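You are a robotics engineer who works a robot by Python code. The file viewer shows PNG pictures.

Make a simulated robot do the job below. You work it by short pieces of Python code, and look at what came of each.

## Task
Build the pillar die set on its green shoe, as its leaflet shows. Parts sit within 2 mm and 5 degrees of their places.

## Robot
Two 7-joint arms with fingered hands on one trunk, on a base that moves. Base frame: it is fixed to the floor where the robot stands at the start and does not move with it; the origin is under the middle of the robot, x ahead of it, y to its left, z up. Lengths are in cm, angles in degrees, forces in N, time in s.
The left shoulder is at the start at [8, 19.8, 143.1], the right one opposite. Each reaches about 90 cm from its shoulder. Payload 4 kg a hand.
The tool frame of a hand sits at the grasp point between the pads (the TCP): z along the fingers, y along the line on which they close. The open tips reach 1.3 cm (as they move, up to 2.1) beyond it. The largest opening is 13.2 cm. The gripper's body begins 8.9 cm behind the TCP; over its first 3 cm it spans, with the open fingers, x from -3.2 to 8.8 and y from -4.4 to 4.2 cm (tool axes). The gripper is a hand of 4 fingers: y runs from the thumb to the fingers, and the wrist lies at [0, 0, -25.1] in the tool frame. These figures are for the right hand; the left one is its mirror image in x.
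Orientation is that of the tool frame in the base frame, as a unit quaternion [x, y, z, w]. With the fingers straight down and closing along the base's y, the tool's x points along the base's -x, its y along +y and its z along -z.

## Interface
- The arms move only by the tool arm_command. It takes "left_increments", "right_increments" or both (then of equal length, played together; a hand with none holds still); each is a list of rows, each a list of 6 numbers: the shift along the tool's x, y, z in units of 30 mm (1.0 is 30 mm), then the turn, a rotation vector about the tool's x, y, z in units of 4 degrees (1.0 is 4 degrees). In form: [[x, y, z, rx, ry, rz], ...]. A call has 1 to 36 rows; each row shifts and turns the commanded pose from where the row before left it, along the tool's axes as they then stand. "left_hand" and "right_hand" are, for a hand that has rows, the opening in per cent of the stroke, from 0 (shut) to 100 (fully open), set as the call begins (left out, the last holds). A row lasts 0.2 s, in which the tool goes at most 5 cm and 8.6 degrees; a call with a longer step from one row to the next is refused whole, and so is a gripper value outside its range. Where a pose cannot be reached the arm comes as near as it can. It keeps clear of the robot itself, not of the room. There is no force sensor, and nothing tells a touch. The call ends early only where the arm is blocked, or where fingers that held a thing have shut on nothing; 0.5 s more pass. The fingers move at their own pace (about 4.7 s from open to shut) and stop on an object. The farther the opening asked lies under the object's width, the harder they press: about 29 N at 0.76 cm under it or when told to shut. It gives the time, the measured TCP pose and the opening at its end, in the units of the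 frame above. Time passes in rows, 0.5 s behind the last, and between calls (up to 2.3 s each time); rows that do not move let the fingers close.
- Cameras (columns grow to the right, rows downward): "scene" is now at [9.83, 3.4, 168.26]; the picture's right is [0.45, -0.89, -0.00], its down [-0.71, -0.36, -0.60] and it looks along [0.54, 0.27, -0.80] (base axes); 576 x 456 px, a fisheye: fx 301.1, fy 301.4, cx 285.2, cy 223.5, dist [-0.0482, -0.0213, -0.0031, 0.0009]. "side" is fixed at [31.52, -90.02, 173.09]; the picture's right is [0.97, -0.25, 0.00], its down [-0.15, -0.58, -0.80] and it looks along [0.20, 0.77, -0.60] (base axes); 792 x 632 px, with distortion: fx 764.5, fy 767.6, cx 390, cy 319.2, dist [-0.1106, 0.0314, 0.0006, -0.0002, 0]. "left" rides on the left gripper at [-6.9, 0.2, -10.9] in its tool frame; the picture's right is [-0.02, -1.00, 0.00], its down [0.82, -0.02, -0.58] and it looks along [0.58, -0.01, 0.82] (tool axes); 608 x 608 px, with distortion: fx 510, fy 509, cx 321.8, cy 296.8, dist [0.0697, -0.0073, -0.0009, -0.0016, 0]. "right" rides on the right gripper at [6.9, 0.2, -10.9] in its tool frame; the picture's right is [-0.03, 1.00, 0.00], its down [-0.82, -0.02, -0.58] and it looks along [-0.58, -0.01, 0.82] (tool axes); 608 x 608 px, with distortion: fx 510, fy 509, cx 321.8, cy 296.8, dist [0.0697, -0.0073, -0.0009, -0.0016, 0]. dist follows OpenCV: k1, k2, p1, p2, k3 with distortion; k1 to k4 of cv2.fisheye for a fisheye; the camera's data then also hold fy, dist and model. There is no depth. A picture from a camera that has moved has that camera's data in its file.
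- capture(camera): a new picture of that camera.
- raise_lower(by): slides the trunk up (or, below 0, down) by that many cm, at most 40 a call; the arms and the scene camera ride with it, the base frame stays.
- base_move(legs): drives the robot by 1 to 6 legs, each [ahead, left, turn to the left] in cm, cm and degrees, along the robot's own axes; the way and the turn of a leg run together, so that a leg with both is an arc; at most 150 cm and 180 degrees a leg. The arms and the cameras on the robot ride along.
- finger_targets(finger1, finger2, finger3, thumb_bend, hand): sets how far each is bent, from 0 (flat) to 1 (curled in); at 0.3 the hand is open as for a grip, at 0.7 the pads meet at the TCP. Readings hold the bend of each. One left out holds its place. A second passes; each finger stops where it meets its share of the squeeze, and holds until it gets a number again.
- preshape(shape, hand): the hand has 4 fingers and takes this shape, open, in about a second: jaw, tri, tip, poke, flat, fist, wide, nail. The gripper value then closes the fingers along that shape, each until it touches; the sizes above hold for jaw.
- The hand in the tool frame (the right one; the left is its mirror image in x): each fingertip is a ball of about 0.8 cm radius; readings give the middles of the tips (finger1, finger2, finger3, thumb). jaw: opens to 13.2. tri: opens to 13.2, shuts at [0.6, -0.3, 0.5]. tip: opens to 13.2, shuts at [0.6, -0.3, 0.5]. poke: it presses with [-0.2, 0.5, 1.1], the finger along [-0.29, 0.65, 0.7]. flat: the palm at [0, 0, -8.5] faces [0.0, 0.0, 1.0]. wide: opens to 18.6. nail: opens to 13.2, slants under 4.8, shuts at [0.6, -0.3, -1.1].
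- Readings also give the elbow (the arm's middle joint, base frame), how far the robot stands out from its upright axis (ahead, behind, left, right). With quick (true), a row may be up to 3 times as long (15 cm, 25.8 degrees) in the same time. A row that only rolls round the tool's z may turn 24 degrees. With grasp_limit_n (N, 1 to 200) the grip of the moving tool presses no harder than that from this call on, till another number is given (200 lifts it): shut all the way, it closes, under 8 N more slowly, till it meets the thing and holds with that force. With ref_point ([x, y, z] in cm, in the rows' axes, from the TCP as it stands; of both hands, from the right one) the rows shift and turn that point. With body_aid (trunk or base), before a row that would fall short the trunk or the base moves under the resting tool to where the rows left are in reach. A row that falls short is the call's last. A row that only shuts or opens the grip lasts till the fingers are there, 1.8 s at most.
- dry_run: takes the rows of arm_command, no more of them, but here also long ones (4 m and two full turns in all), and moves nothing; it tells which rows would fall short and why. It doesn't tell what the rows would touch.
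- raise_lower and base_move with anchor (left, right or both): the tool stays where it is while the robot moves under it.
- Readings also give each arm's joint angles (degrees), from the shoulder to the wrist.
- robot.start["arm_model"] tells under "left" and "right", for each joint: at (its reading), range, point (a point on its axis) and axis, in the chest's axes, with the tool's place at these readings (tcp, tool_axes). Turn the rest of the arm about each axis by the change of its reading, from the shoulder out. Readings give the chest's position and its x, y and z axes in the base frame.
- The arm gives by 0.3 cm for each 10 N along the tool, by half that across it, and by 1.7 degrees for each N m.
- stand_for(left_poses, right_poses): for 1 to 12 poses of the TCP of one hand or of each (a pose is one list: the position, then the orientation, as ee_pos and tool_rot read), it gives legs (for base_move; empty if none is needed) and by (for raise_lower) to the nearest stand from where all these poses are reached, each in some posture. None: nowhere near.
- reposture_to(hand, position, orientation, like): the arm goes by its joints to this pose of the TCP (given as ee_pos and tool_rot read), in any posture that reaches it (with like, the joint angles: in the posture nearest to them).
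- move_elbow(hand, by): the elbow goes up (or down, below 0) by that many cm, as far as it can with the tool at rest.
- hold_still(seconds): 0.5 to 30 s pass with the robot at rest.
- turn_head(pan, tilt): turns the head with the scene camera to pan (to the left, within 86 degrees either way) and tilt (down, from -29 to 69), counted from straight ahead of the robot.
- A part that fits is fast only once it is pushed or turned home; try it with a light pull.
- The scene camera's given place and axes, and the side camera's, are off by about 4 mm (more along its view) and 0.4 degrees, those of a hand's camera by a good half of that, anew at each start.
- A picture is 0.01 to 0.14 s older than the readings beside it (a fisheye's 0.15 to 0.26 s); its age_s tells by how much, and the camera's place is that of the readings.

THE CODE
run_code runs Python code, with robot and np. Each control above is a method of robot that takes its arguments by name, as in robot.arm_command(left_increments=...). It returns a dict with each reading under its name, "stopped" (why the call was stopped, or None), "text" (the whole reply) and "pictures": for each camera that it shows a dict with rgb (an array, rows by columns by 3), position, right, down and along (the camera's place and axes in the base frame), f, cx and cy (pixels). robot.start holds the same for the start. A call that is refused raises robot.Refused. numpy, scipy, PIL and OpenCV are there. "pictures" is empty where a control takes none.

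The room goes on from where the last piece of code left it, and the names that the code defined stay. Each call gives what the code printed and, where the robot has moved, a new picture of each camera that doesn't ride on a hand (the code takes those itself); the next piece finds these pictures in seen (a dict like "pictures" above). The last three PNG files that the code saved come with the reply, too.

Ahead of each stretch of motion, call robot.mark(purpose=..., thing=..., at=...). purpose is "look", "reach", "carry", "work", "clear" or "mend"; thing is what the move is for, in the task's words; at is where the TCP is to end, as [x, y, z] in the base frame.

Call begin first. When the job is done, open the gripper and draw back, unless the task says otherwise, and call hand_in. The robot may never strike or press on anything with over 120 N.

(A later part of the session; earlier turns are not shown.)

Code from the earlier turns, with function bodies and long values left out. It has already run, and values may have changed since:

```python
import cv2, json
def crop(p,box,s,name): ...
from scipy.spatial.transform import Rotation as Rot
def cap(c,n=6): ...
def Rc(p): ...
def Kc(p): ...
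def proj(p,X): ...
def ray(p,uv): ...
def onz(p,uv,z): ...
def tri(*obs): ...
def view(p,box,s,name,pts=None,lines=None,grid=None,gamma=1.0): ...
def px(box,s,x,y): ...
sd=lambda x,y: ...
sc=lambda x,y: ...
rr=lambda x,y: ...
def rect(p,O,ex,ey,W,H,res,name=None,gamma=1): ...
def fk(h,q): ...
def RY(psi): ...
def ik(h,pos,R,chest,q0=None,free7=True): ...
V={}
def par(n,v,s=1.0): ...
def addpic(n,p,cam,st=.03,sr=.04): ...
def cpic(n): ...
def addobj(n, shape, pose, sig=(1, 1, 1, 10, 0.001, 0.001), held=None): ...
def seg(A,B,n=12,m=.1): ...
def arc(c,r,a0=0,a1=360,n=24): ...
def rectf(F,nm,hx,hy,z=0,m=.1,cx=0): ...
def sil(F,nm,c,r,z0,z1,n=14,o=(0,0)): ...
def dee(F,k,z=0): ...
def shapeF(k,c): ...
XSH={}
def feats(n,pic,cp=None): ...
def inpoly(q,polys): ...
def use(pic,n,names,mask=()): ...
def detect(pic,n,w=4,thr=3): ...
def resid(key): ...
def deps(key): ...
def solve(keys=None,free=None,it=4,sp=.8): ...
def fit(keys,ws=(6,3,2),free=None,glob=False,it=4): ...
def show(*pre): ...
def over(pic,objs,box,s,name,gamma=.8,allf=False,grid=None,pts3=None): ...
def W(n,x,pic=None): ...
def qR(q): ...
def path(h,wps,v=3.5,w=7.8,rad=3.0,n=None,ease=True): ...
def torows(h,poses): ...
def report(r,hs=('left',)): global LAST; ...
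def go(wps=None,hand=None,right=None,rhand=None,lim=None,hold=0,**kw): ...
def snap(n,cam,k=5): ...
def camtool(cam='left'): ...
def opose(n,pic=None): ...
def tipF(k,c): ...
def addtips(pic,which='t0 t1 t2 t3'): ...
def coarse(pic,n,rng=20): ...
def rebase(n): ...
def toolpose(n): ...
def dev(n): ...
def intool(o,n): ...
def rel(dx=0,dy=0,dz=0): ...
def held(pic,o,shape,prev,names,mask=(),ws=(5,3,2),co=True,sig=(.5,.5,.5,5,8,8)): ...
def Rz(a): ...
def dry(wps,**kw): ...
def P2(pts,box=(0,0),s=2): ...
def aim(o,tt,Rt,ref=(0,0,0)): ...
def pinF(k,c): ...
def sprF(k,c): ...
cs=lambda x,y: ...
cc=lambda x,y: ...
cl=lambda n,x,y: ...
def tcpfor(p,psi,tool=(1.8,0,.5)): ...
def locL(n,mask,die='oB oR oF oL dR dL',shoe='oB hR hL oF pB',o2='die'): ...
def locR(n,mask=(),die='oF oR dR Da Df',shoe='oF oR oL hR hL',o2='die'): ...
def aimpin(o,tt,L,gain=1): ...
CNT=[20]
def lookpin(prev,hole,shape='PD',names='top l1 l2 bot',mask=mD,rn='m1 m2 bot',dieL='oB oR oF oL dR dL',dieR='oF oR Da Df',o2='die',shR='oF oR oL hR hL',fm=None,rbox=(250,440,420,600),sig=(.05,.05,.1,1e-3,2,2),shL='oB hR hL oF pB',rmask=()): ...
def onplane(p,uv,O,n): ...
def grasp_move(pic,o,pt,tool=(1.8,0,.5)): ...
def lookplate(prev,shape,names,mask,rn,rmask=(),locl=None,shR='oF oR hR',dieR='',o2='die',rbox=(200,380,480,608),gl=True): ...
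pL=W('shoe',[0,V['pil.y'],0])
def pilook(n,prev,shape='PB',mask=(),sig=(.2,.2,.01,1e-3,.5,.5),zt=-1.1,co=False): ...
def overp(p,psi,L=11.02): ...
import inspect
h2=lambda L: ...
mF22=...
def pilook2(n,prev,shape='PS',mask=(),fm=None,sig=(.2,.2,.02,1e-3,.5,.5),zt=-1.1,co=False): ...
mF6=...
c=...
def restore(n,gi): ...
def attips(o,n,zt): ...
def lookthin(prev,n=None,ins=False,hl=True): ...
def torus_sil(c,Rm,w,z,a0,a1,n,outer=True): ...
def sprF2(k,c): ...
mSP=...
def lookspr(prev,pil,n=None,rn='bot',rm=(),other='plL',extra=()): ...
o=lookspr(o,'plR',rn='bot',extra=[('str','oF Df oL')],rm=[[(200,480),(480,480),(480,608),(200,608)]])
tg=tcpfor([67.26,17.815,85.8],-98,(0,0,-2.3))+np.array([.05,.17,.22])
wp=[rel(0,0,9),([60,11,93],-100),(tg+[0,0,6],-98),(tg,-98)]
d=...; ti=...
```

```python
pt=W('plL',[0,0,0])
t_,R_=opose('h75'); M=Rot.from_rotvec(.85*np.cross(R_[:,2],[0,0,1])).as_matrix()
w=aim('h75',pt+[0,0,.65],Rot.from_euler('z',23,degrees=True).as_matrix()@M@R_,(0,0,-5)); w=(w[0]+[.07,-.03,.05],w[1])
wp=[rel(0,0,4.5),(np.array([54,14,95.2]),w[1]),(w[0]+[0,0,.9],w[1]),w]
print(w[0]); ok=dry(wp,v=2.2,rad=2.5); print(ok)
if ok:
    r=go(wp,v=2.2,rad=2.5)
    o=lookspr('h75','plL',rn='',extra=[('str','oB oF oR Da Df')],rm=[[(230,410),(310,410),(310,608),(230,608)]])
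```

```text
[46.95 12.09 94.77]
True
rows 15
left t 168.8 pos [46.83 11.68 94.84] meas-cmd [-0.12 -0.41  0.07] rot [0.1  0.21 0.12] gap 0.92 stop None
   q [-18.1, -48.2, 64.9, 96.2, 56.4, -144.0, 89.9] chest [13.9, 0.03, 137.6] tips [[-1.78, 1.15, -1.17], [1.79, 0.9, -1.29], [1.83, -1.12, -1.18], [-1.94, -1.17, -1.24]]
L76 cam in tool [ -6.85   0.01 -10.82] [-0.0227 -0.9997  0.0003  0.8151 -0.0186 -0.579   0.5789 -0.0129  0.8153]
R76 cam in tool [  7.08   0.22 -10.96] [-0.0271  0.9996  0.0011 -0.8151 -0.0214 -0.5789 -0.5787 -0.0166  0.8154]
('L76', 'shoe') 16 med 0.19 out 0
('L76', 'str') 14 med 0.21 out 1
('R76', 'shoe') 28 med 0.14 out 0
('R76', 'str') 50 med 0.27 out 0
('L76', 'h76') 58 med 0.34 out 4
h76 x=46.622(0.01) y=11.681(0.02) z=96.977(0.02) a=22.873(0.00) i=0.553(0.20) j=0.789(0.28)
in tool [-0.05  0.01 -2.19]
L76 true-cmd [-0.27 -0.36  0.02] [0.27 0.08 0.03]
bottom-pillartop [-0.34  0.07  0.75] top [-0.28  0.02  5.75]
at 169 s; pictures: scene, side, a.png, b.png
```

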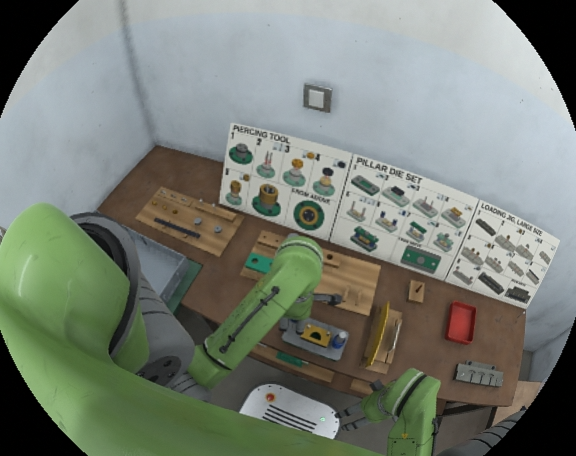

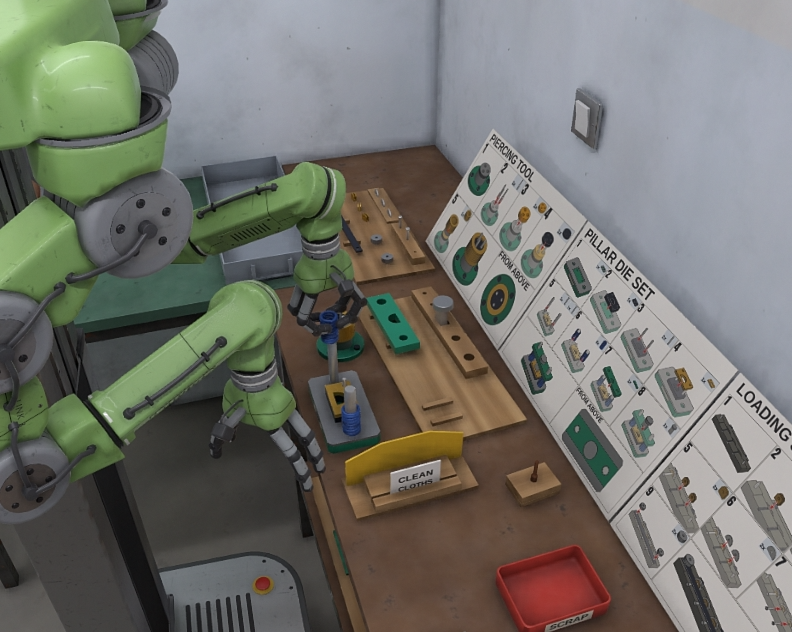

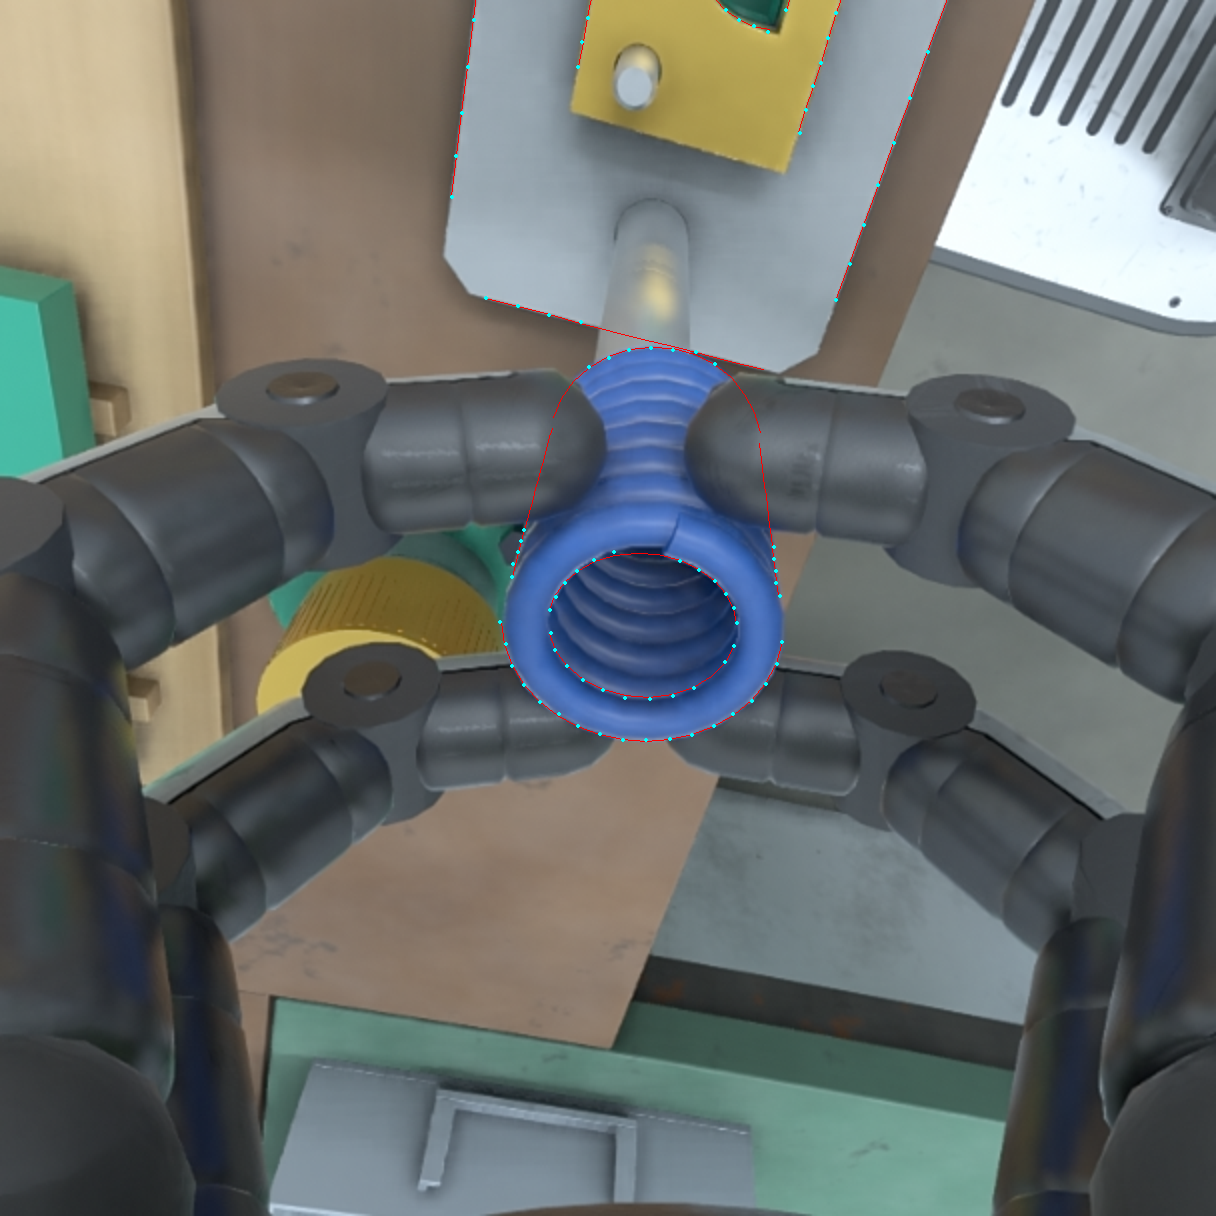

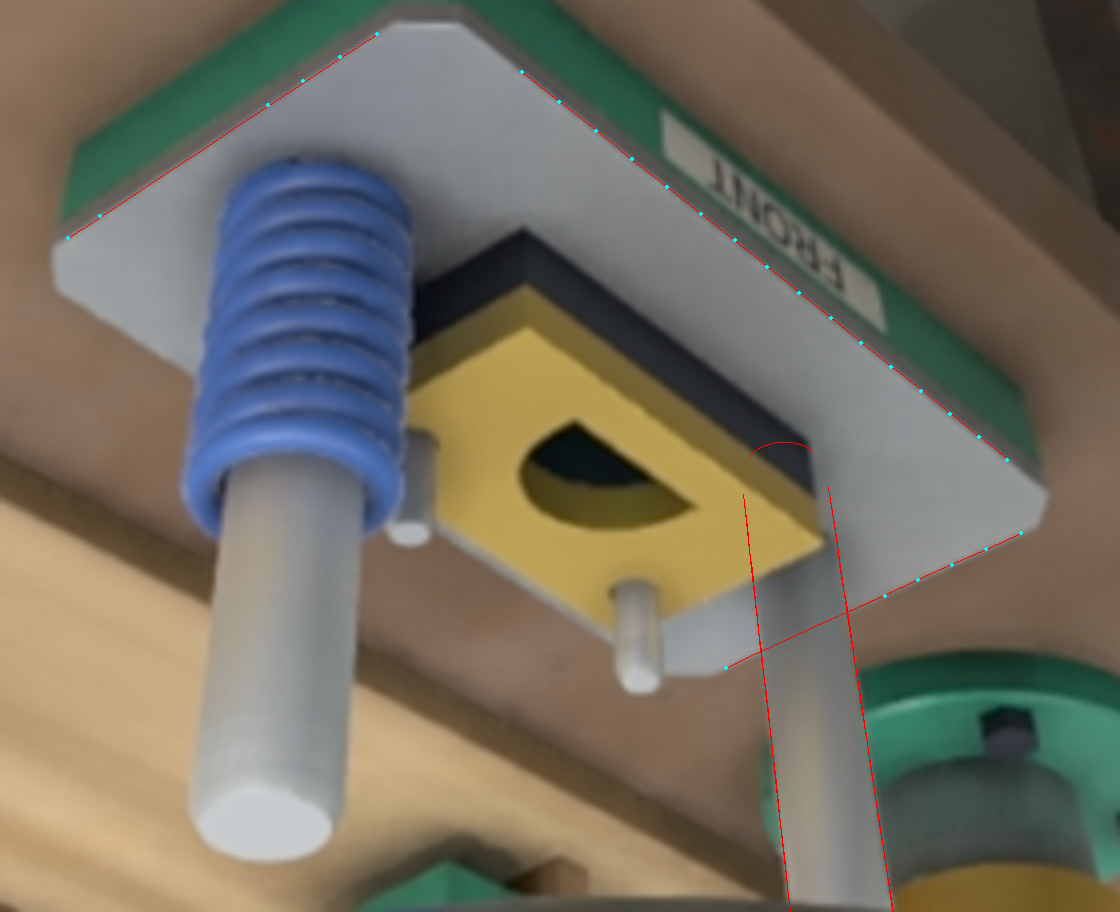

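```python
w=aimpin(o,pt+[-.05,0,.35],5.0,gain=.6)
r=go([w,(w[0]-[0,0,2.3],w[1])],v=.45,rad=.2)
ex=[('str','oB oF oL Da Df')]
o=lookspr(o,'plL',rn='',extra=ex,rm=[[(230,410),(310,410),(310,608),(230,608)]])
b=W(o,[0,0,-5])-pt
if np.hypot(*b[:2])<.25 and b[2]<-1.6:
    m=W(o,[0,0,-2.5])-pt
    r=go([rel(-.8*m[0],-.8*m[1],-1),rel(-.8*m[0],-.8*m[1],-(9.26+b[2])+.3)],v=1.1,rad=.3)
    o=lookspr(o,'plL',rn='',extra=ex,rm=[[(230,410),(310,410),(310,608),(230,608)],[(330,520),(480,520),(480,608),(330,608)]])
```

```text
rows 8
left t 171.4 pos [47.01 11.66 92.21] meas-cmd [-0.21 -0.38  0.14] rot [ 0.31 -0.24 -0.04] gap 0.92 stop None
   q [-18.0, -45.1, 58.1, 96.9, 51.2, -136.9, 84.6] chest [13.86, 0.03, 137.6] tips [[-1.78, 1.15, -1.17], [1.79, 0.9, -1.29], [1.83, -1.12, -1.18], [-1.94, -1.17, -1.24]]
L77 cam in tool [ -6.9    0.22 -10.83] [-0.0261 -0.9997 -0.003   0.8156 -0.0196 -0.5783  0.578  -0.0175  0.8158]
R77 cam in tool [  6.94   0.23 -10.97] [-0.0271  0.9996  0.0013 -0.8151 -0.0213 -0.579  -0.5787 -0.0168  0.8153]
('L77', 'shoe') 14 med 0.18 out 0
('L77', 'str') 30 med 0.13 out 0
('R77', 'shoe') 28 med 0.15 out 0
('R77', 'str') 50 med 0.33 out 0
('L77', 'h77') 58 med 0.36 out 4
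h77 x=46.890(0.01) y=11.605(0.02) z=94.291(0.02) a=22.896(0.00) i=0.361(0.19) j=0.073(0.27)
in tool [-0.05  0.   -2.18]
L77 true-cmd [-0.24 -0.4   0.04] [ 0.33 -0.17  0.05]
bottom-pillartop [-0.01 -0.02 -1.94] top [-0.01 -0.05  3.06]
rows 9
left t 173.4 pos [47.3  11.58 85.1 ] meas-cmd [ 0.07 -0.49  0.05] rot [0.36 0.02 0.12] gap 0.92 stop None
   q [-18.0, -39.5, 46.0, 93.8, 40.8, -120.7, 74.3] chest [13.87, 0.03, 137.6] tips [[-1.78, 1.15, -1.17], [1.79, 0.9, -1.29], [1.83, -1.12, -1.18], [-1.94, -1.17, -1.24]]
L78 cam in tool [ -6.8    0.09 -10.92] [-0.0236 -0.9997 -0.0015  0.8167 -0.0184 -0.5767  0.5766 -0.0148  0.8169]
R78 cam in tool [  6.95   0.24 -10.97] [-0.0271  0.9996  0.0013 -0.8151 -0.0213 -0.579  -0.5787 -0.0168  0.8153]
('L78', 'shoe') 11 med 0.16 out 0
('L78', 'str') 35 med 0.34 out 3
('R78', 'shoe') 24 med 0.17 out 0
('R78', 'str') 50 med 0.35 out 0
('L78', 'h78') 43 med 0.31 out 6
h78 x=47.034(0.01) y=11.576(0.02) z=87.240(0.02) a=22.932(0.00) i=0.097(0.21) j=0.362(0.29)
in tool [-0.03 -0.   -2.16]
L78 true-cmd [-0.1  -0.47  0.03] [ 0.32 -0.03  0.09]
bottom-pillartop [ 0.11 -0.07 -8.99] top [ 0.14 -0.08 -3.99]
at 173 s; pictures: scene, side, a.png, b.png
```

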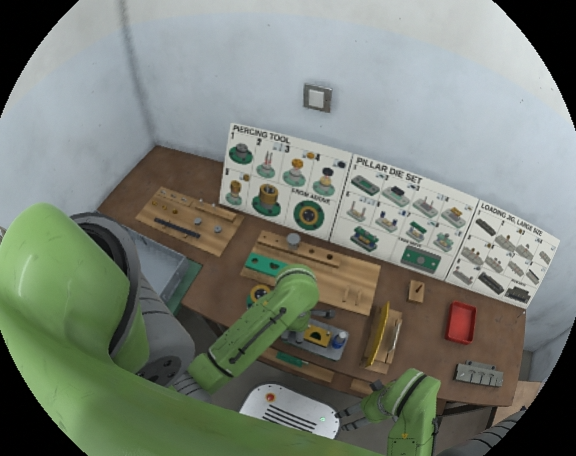

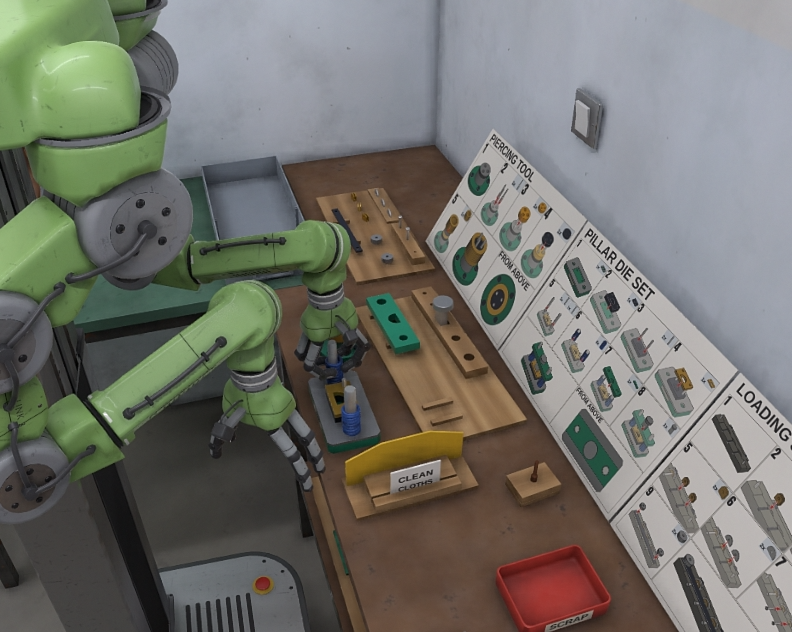

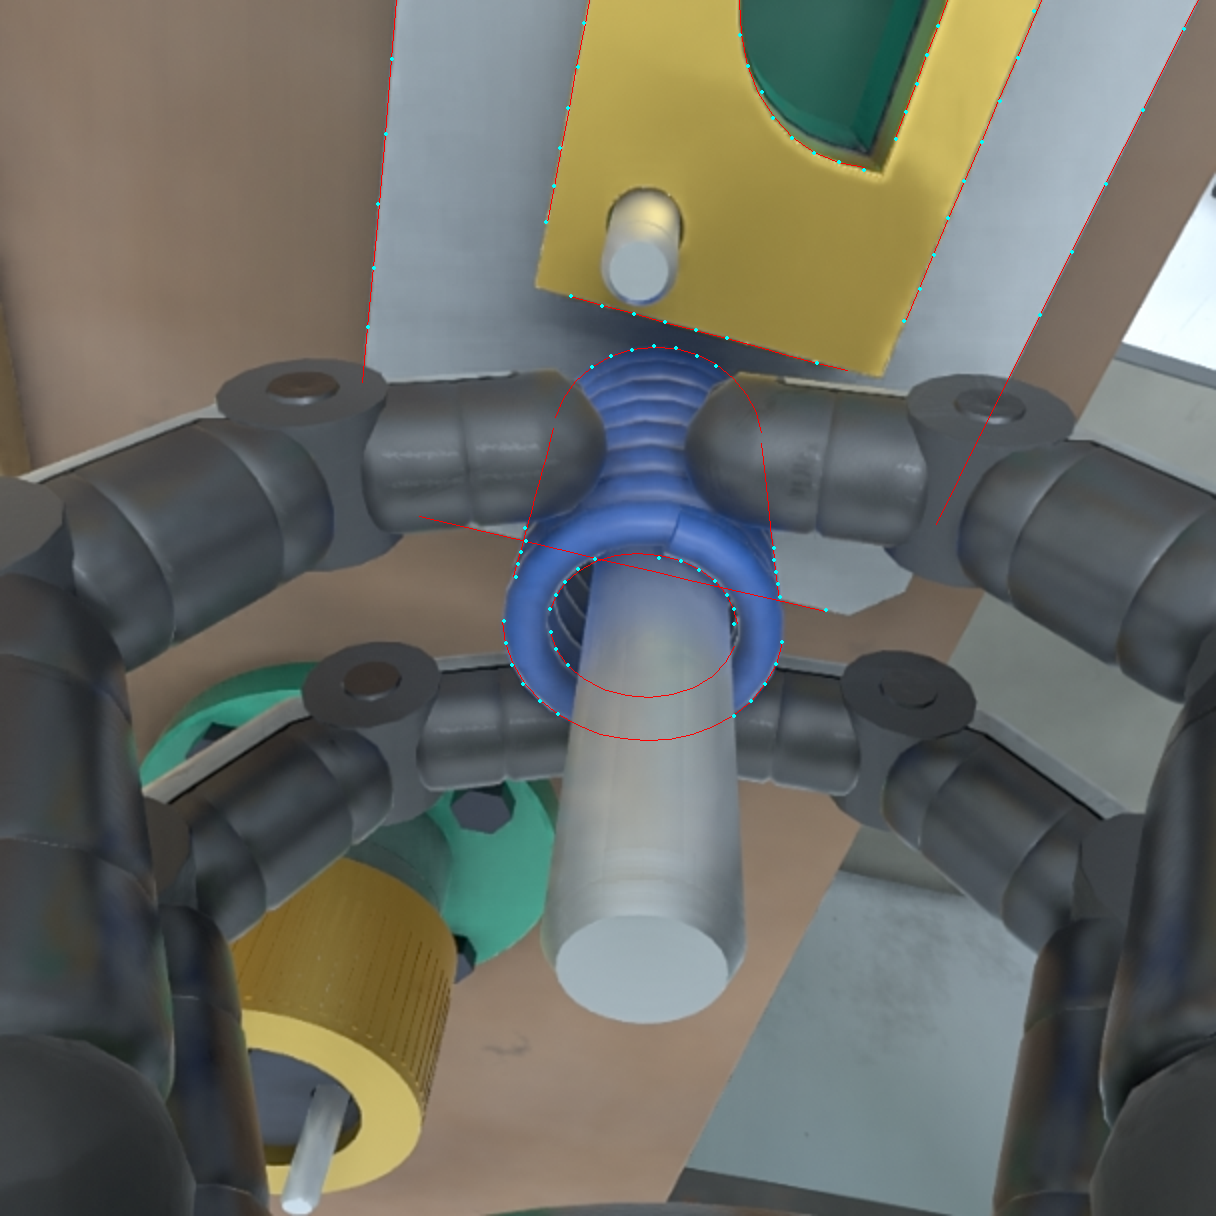

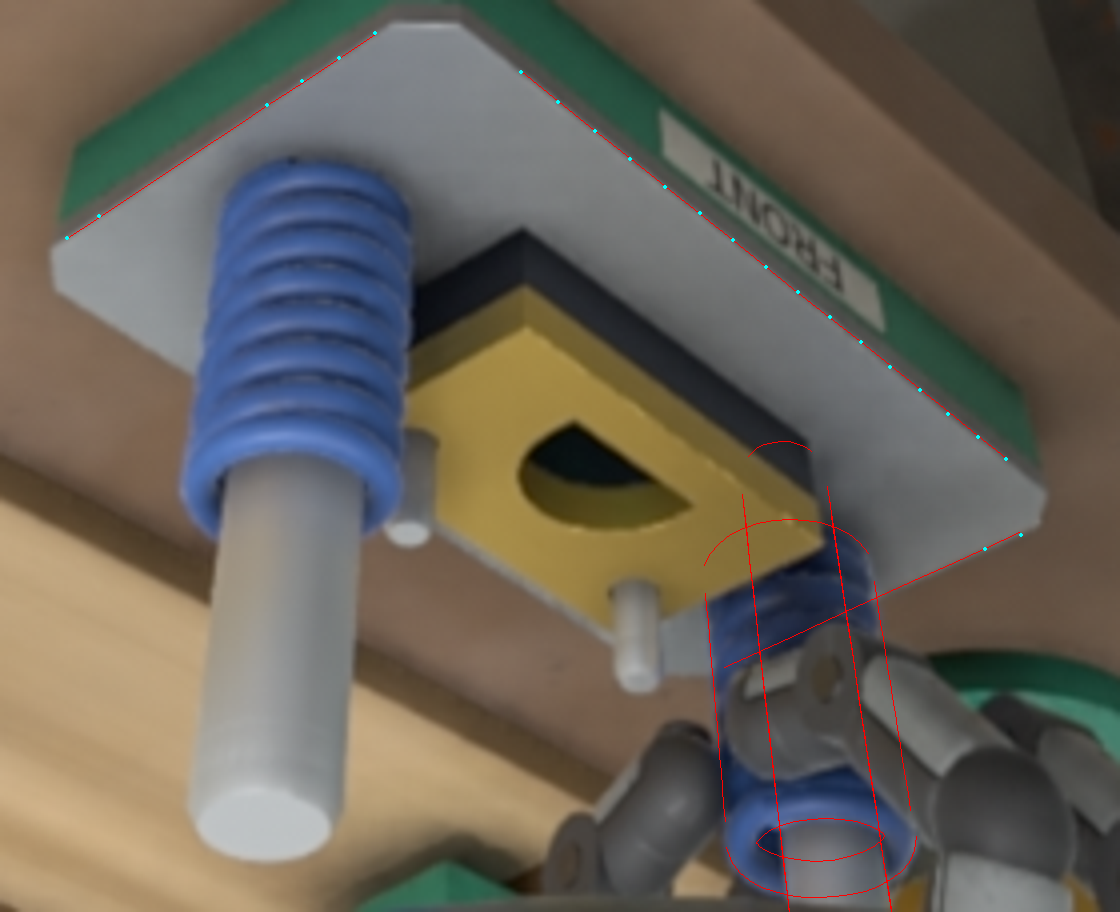

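```python
r=go([rel(-.13,.06,-.24)],v=.15)
o=lookspr(o,'plL',rn='',extra=ex,rm=[[(230,410),(310,410),(310,608),(230,608)],[(330,520),(480,520),(480,608),(330,608)]])
n=CNT[0]; addobj('tmpP','PS',[*W('plL',[0,0,0]),0,0,0],sig=(.2,.2,.1,1e-3,.3,.3)); use(f'L{n}','tmpP','top s1 s2',[[(250,100),(400,100),(400,290),(250,290)]]); fit([(f'L{n}','tmpP')],(7,4,2),['tmpP']); show('tmpP')
```

```text
rows 2
left t 174.0 pos [47.12 11.65 84.98] meas-cmd [ 0.02 -0.48  0.17] rot [ 0.22 -0.17  0.12] gap 0.92 stop None
   q [-18.0, -39.6, 45.6, 93.9, 40.4, -119.9, 73.8] chest [13.87, 0.03, 137.6] tips [[-1.78, 1.15, -1.17], [1.79, 0.9, -1.29], [1.83, -1.12, -1.18], [-1.94, -1.17, -1.24]]
L79 cam in tool [ -6.87   0.1  -10.86] [-0.0231 -0.9997  0.0007  0.8147 -0.0193 -0.5796  0.5794 -0.0128  0.8149]
R79 cam in tool [  6.95   0.24 -10.97] [-0.0271  0.9996  0.0012 -0.8151 -0.0214 -0.579  -0.5787 -0.0167  0.8153]
('L79', 'shoe') 11 med 0.17 out 0
('L79', 'str') 34 med 0.28 out 3
('R79', 'shoe') 24 med 0.08 out 0
('R79', 'str') 50 med 0.34 out 0
('L79', 'h79') 46 med 0.36 out 4
h79 x=46.906(0.01) y=11.604(0.02) z=87.039(0.02) a=22.929(0.00) i=0.575(0.21) j=0.151(0.29)
in tool [-0.05  0.01 -2.17]
L79 true-cmd [-0.1  -0.49  0.07] [ 0.41 -0.24  0.09]
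bottom-pillartop [-0.   -0.   -9.19] top [ 0.01 -0.05 -4.19]
('L79', 'tmpP') 37 med 0.07 out 0
tmpP x=46.843(0.01) y=11.589(0.02) z=91.273(0.02) a=0.000(0.00) i=-0.096(0.22) j=-0.105(0.11)
at 174 s; pictures: scene, side, a.png, b.png
```

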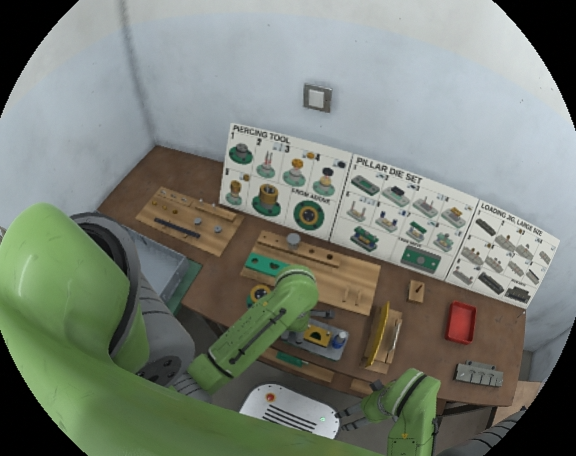

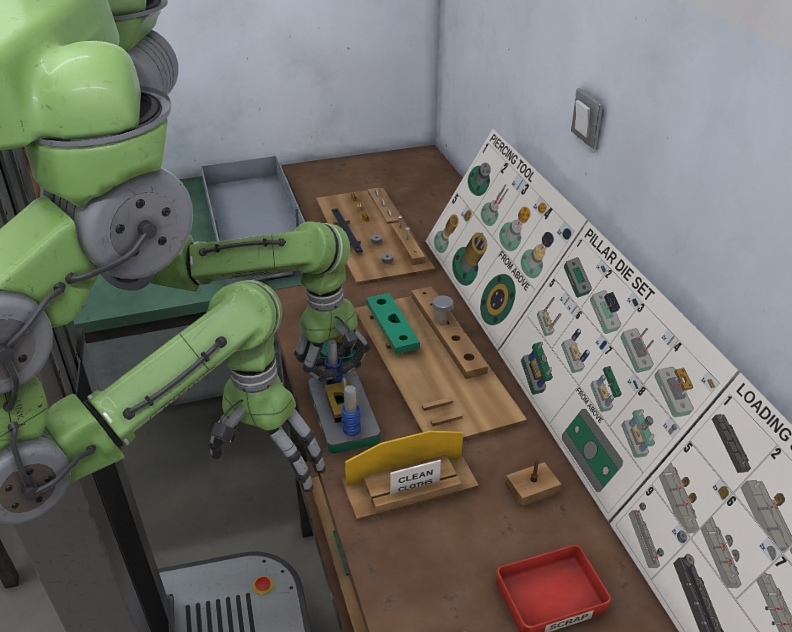

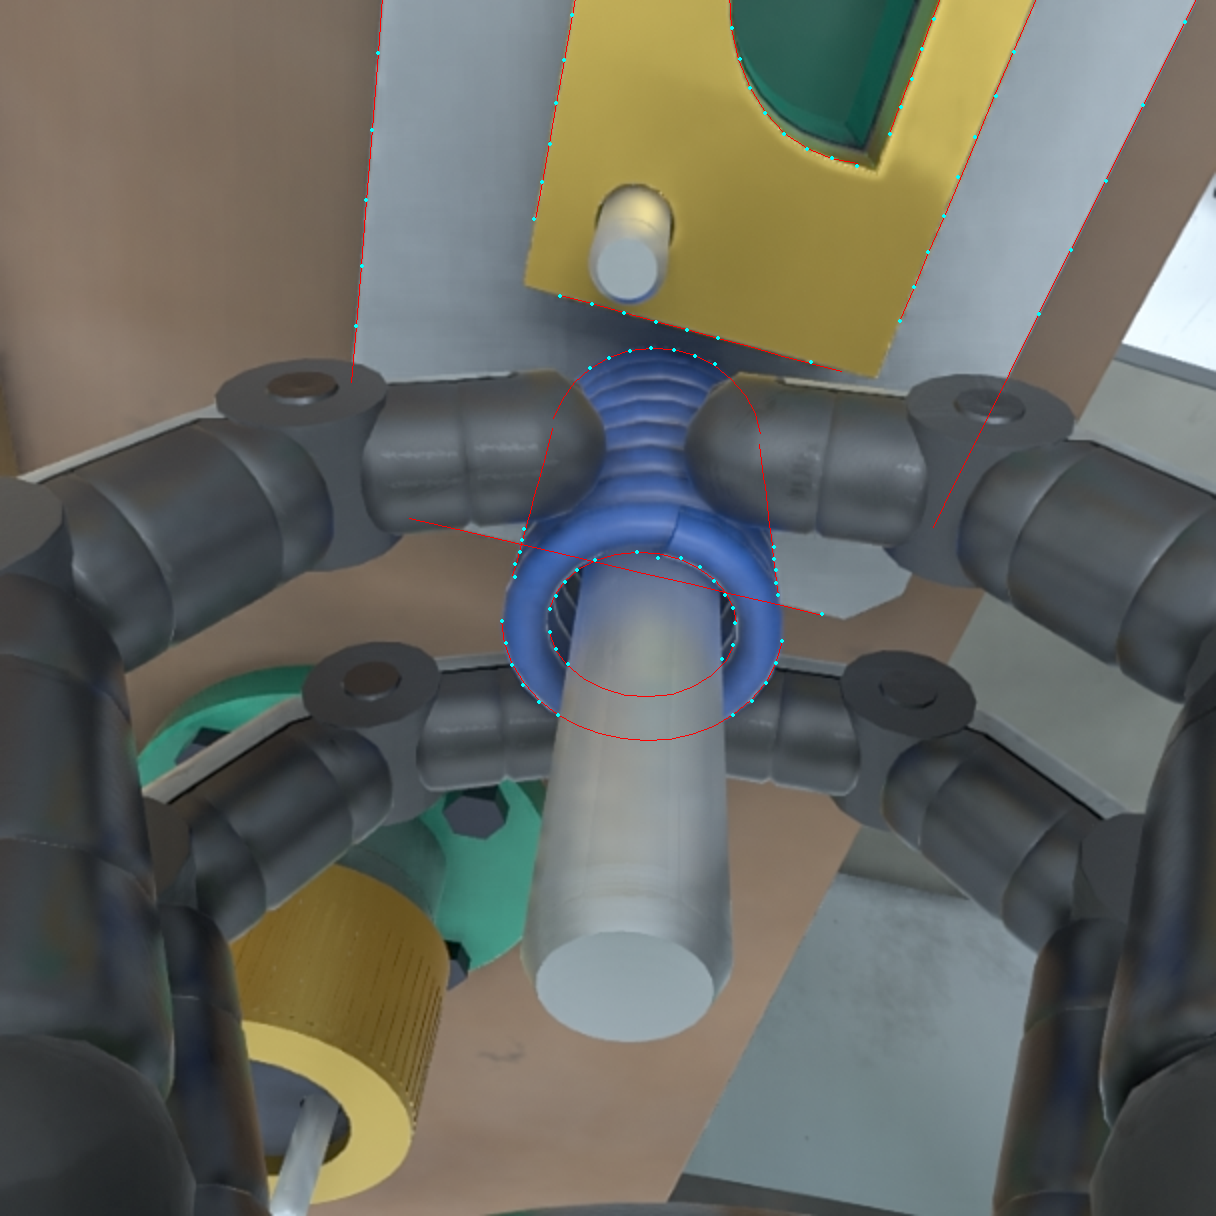

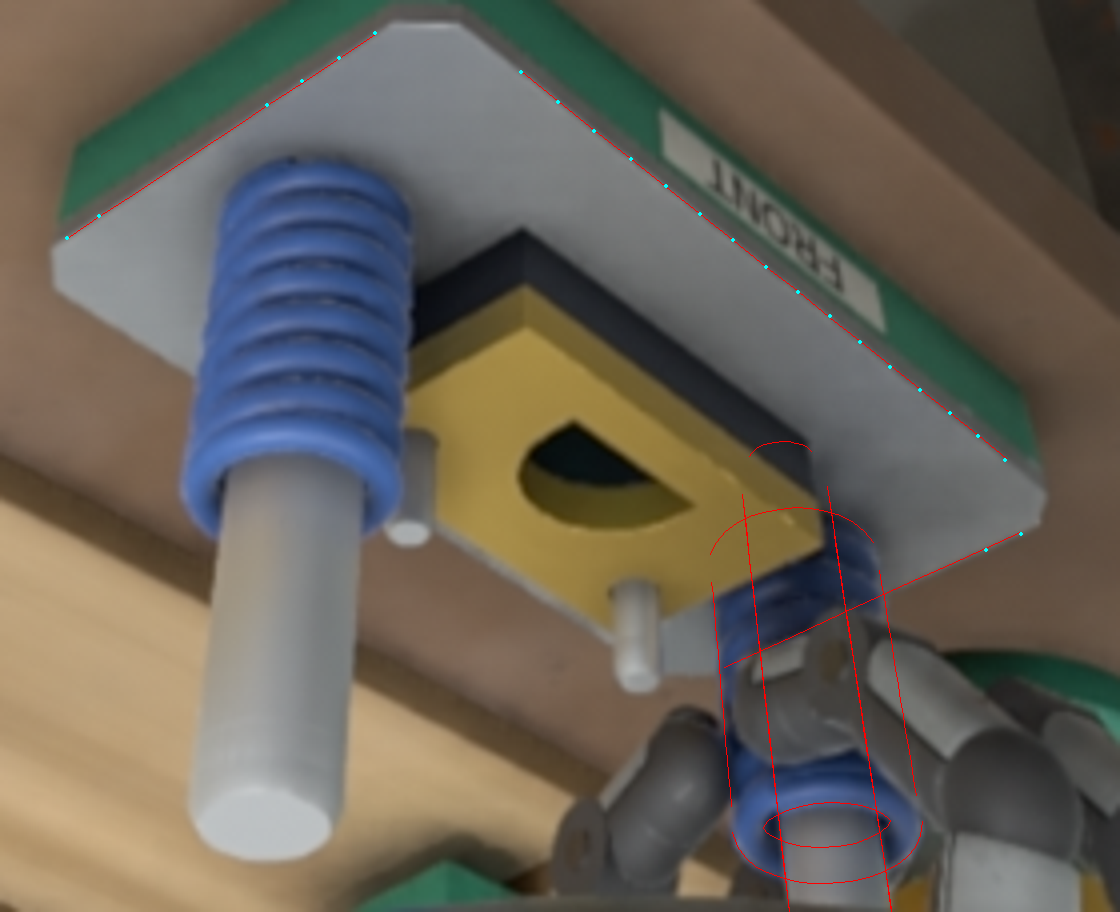

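```python
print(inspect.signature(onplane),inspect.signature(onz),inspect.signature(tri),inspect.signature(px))
def ray(n,u,v):
    c=cpic(n); p0=onz(c,u,v,0.) if len(inspect.signature(onz).parameters)==4 else onz(c,(u,v),0.); d=p0-c['position']; return c['position'],d/np.linalg.norm(d)
def intoolplane(n,u,v,x,tn):
    o_,d=ray(n,u,v); t,R=toolpose(tn); o_=R.T@(o_-t); d=R.T@d; return o_+d*(x-o_[0])/d[0]
for nm,(u,v),x in(('tip',(305,335),-1.8),('DIP',(428,288),-2.65),('PIP',(612,468),-1.8),('prox',(495,850),-1.8)): print(nm,intoolplane('R72',200+u/4,380+v/4,x,'L72'))
print('DIP L79',intoolplane('L79',372/2,679/2,.95,'L79'),intoolplane('L79',302/2,386/2,-2.65,'L79'))
print('DIP L32',intoolplane('L32',715-608,953-608,.95,'L32'),intoolplane('L32',648-608,803-608,-2.65,'L32'))
print('DIP L9',intoolplane('L9',60,341,.95,'L9'),'L11',intoolplane('L11',698-608,329,.95,'L11'),intoolplane('L11',666-608,183,-2.65,'L11'))
def cylF(k,c):
    F={}; F['top']=arc((0,0,0),V[k+'.r'],n=28); a=sil(F,'s',c,V[k+'.r'],-.3,-V[k+'.L']+.3,10); F['bot']=arc((0,0,-V[k+'.L']),V[k+'.r'],a-70,a+70,14); return F
XSH['RG']=cylF; par('RG.r',2.7,.5); par('RG.L',3.5,1)
def z_on(n,u,v,z):
    o_,d=ray(n,u,v); return o_+d*(z-o_[2])/d[2]
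def tri2(obs):
    A=np.zeros((3,3)); b=np.zeros(3)
    for n,u,v in obs:
        o_,d=ray(n,u,v); M=np.eye(3)-np.outer(d,d); A+=M; b+=M@o_
    return np.linalg.solve(A,b)
c=tri2([('L57',795/2,1084/2),('L70',735/2,1062/2)]); print(c, np.linalg.norm(z_on('L57',700/2,1084/2,c[2])-c))
addobj('ring','RG',[*c,0]); 
for n in('L57','L70'): use(n,'ring','top s1 s2')
fit([('L57','ring'),('L70','ring')],(8,5,3),['ring','RG']); show('ring'); show('RG')
t0,R0_=opose('tp0')
print('ring in plate frame',R0_.T@(W('ring',[0,0,0])-t0))
for u,v in((472,885),(486,902),(572,1040),(582,1055)): print('slat',R0_.T@(z_on('L70',u/2,v/2,81.77)-t0))
for u,v in((808,573),(812,612),(866,946),(870,980)): print('slat',R0_.T@(z_on('L73',u/2,v/2,81.77)-t0))
over('L70',['ring','tp0'],(110,390,450,608),3,'a.png')
```

```text
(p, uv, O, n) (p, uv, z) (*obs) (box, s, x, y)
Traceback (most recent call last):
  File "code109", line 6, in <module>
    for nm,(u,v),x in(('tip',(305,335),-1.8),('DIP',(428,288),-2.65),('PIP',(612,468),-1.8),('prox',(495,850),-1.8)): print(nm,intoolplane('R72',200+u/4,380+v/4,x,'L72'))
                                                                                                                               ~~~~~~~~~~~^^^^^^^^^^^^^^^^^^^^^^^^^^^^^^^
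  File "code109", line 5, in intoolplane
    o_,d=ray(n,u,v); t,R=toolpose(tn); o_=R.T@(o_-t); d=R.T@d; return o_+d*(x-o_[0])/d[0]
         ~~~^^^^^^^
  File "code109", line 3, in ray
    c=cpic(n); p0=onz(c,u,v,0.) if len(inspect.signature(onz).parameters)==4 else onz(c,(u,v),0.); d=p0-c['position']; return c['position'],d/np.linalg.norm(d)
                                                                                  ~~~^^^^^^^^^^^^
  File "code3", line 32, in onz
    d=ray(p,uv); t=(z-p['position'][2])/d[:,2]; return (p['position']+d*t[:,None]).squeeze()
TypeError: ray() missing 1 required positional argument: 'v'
at 174 s; pictures: none, as the robot has not moved
```

```python
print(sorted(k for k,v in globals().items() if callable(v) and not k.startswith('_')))
def ray(p,uv):
    uv=np.array(uv,float).reshape(-1,1,2); K=np.array([[p['f'],0,p['cx']],[0,p.get('fy',p['f']),p['cy']],[0,0,1.]]); D_=np.array(p['dist'],float)
    if 'fish' in str(p.get('model')): n_=cv2.fisheye.undistortPoints(uv,K,D_)
    else: n_=cv2.undistortPointsIter(uv,K,D_,None,None,(3,50,1e-9)) if hasattr(cv2,'undistortPointsIter') else cv2.undistortPoints(uv,K,D_)
    n_=n_.reshape(-1,2); M=p['R'] if 'R' in p else np.array([p['right'],p['down'],p['along']]); d=np.c_[n_,np.ones(len(n_))]@M; return d/np.linalg.norm(d,axis=1)[:,None]
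c_=cpic('L70'); q_=onz(c_,(100,550),83.); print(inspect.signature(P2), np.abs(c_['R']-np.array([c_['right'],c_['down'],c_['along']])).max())
print(P2(c_,q_[None]))
```

```text
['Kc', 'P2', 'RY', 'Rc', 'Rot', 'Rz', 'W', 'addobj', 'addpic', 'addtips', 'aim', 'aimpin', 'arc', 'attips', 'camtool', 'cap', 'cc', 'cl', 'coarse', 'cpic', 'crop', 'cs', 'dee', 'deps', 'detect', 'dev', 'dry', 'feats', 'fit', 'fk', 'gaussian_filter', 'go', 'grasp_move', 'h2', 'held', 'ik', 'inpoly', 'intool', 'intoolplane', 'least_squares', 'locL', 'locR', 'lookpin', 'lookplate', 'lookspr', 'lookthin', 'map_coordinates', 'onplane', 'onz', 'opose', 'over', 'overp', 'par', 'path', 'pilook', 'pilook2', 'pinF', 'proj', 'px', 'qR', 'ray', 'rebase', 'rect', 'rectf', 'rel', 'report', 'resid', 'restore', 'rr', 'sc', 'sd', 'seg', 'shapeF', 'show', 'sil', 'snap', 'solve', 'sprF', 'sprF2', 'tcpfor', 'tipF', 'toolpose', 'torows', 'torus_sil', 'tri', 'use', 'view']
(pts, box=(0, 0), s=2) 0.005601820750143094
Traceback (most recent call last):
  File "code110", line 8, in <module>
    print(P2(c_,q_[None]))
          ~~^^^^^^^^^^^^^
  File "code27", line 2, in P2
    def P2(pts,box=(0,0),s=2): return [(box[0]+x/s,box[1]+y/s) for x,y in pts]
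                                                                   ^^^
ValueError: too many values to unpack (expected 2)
at 174 s; pictures: none, as the robot has not moved
```

```python
def ray(p,uv):
    uv=np.array(uv,float).reshape(-1,1,2); K=np.array([[p['f'],0,p['cx']],[0,p.get('fy',p['f']),p['cy']],[0,0,1.]]); D_=np.array(p['dist'],float)
    if 'fish' in str(p.get('model')): n_=cv2.fisheye.undistortPoints(uv,K,D_)
    else: n_=cv2.undistortPoints(uv,K,D_)
    n_=n_.reshape(-1,2); d=np.c_[n_,np.ones(len(n_))]@np.array([p['right'],p['down'],p['along']]); return d/np.linalg.norm(d,axis=1)[:,None]
c_=cpic('L70'); q_=onz(c_,(100,550),83.); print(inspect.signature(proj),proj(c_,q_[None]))
def nray(n,u,v):
    c=cpic(n); return np.array(c['position']),ray(c,(u,v))[0]
def intoolplane(n,u,v,x,tn):
    o_,d=nray(n,u,v); t,R=toolpose(tn); o_=R.T@(o_-t); d=R.T@d; return o_+d*(x-o_[0])/d[0]
for nm,(u_,v_),x_ in(('tip',(305,335),-1.8),('DIP',(428,288),-2.65),('PIP',(612,468),-1.8),('prox',(495,850),-1.8)): print(nm,intoolplane('R72',200+u_/4,380+v_/4,x_,'L72'))
print('DIP L79',intoolplane('L79',372/2,679/2,.95,'L79'),intoolplane('L79',302/2,386/2,-2.65,'L79'))
print('DIP L32',intoolplane('L32',715-608,953-608,.95,'L32'),intoolplane('L32',648-608,803-608,-2.65,'L32'))
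print('DIP L9',intoolplane('L9',60,341,.95,'L9'),'L11',intoolplane('L11',698-608,329,.95,'L11'),intoolplane('L11',666-608,183,-2.65,'L11'))
def cylF(k,c):
    F={}; F['top']=arc((0,0,0),V[k+'.r'],n=28); a=sil(F,'s',c,V[k+'.r'],-.3,-V[k+'.L']+.3,10); F['bot']=arc((0,0,-V[k+'.L']),V[k+'.r'],a-70,a+70,14); return F
XSH['RG']=cylF; par('RG.r',2.7,.5); par('RG.L',3.5,1)
def z_on(n,u,v,z):
    o_,d=nray(n,u,v); return o_+d*(z-o_[2])/d[2]
def tri2(obs):
    A=np.zeros((3,3)); b=np.zeros(3)
    for n,u,v in obs:
        o_,d=nray(n,u,v); M=np.eye(3)-np.outer(d,d); A+=M; b+=M@o_
    return np.linalg.solve(A,b)
c_=tri2([('L57',795/2,1084/2),('L70',735/2,1062/2)]); print(c_, np.linalg.norm(z_on('L57',700/2,1084/2,c_[2])-c_))
addobj('ring','RG',[*c_,0]); 
for n in('L57','L70'): use(n,'ring','top s1 s2')
fit([('L57','ring'),('L70','ring')],(8,5,3),['ring','RG']); show('ring'); show('RG')
t0,R0_=opose('tp0')
print('ring in plate frame',R0_.T@(W('ring',[0,0,0])-t0))
for u_,v_ in((472,885),(486,902),(572,1040),(582,1055)): print('slat',R0_.T@(z_on('L70',u_/2,v_/2,81.77)-t0))
for u_,v_ in((808,573),(812,612),(866,946),(870,980)): print('slat',R0_.T@(z_on('L73',u_/2,v_/2,81.77)-t0))
over('L70',['ring','tp0'],(110,390,450,608),3,'a.png')
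```

```text
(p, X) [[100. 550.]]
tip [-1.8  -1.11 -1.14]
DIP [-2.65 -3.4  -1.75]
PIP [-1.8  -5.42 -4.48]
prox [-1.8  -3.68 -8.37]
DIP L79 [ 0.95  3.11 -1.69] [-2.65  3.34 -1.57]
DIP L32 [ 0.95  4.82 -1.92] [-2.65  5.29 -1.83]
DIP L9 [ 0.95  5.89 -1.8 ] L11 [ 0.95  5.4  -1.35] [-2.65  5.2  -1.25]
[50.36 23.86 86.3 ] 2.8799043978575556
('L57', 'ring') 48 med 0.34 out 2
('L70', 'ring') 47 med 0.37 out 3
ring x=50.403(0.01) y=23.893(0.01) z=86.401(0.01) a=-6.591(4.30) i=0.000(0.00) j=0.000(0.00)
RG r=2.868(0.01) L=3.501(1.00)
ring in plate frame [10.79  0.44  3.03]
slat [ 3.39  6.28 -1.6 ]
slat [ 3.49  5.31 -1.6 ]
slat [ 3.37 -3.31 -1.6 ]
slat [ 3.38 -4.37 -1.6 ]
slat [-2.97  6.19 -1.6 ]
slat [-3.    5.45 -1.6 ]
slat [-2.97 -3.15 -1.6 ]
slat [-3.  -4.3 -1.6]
at 174 s; pictures: a.png
```

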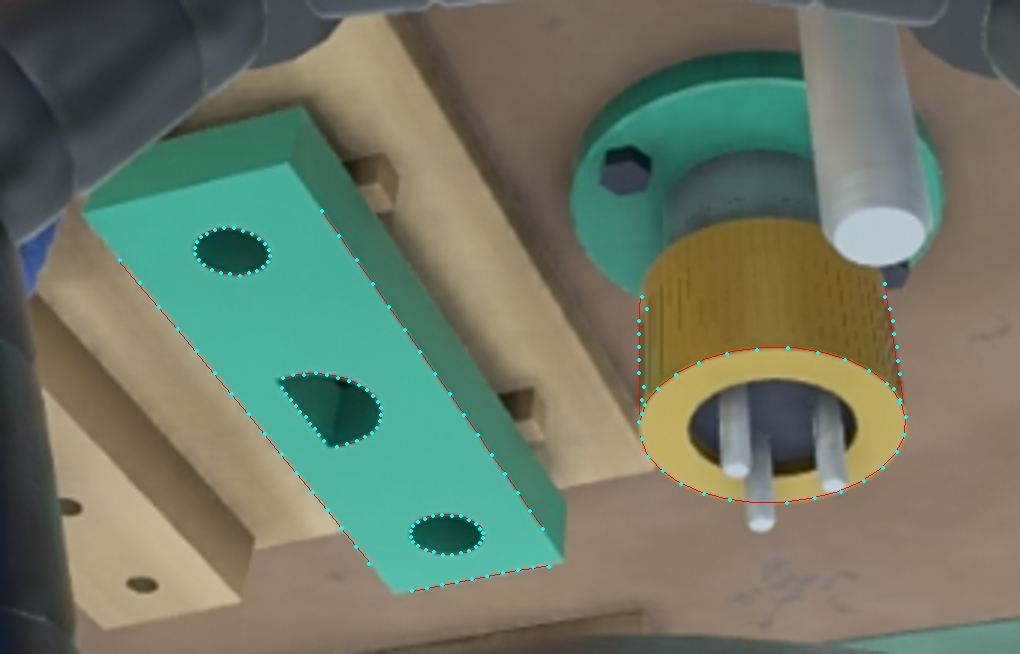

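```python
def punF(k,c):
    g=lambda s:V[k+'.'+s]; F={}; c=np.array(c,float)
    F['top']=arc((0,0,0),g('rt'),n=32); a=sil(F,'h',c,g('r'),-.2,-g('h')+.1,6); F['hb']=arc((0,0,-g('h')),g('r'),a-72,a+72,16)
    F['tn']=arc((0,0,0),g('rt'),a-80,a+80,14); F['tf']=arc((0,0,0),g('rt'),a+130,a+230,10)
    yc=np.sqrt(g('Dr')**2-(g('Df')-g('Dx'))**2); zs=np.linspace(-g('h')-.1,-g('v'),14)
    for nm,s in(('cL',1),('cR',-1)): F[nm]=np.c_[0*zs+g('Df'),0*zs+s*yc,zs]
    G={}; sil(G,'s',c-[g('Dx'),0,0],g('Dr'),-g('h')-.1,-g('v'),14)
    for nm in G: F[nm]=G[nm]+[g('Dx'),0,0]
    F['bf']=np.c_[np.full(10,g('Df')),np.linspace(-yc+.15,yc-.15,10),np.full(10,-g('L'))]
    a0=np.degrees(np.arctan2(yc,g('Df')-g('Dx'))); F['ba']=arc((g('Dx'),0,-g('L')),g('Dr'),-a0+5,a0-5,24)
    return F
XSH['PU']=punF
for k_,v_,s_ in(('rt',1.8,.2),('r',1.9,.2),('h',1.3,.4),('Dr',1.5,.03),('Dx',-.5,.3),('Df',-.9,.3),('v',4.0,1e-3),('L',6.05,.3)): par('PU.'+k_,v_,s_)
c_=tri2([('L73',408/2,1090/2),('L57',402/2,620/2)]); print(c_)
addobj('pu0','PU',[*c_,8],sig=(1,1,1,20,1e-3,1e-3))
over('L73',['pu0'],(110,350,310,608),5,'a.png',allf=True); over('L58',['pu0'],(110,240,280,420),6,'b.png',allf=True); over('L57',['pu0'],(110,220,280,400),6,'c.png',allf=True)
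```

```text
[70.86 23.61 87.08]
at 174 s; pictures: a.png, b.png, c.png
```

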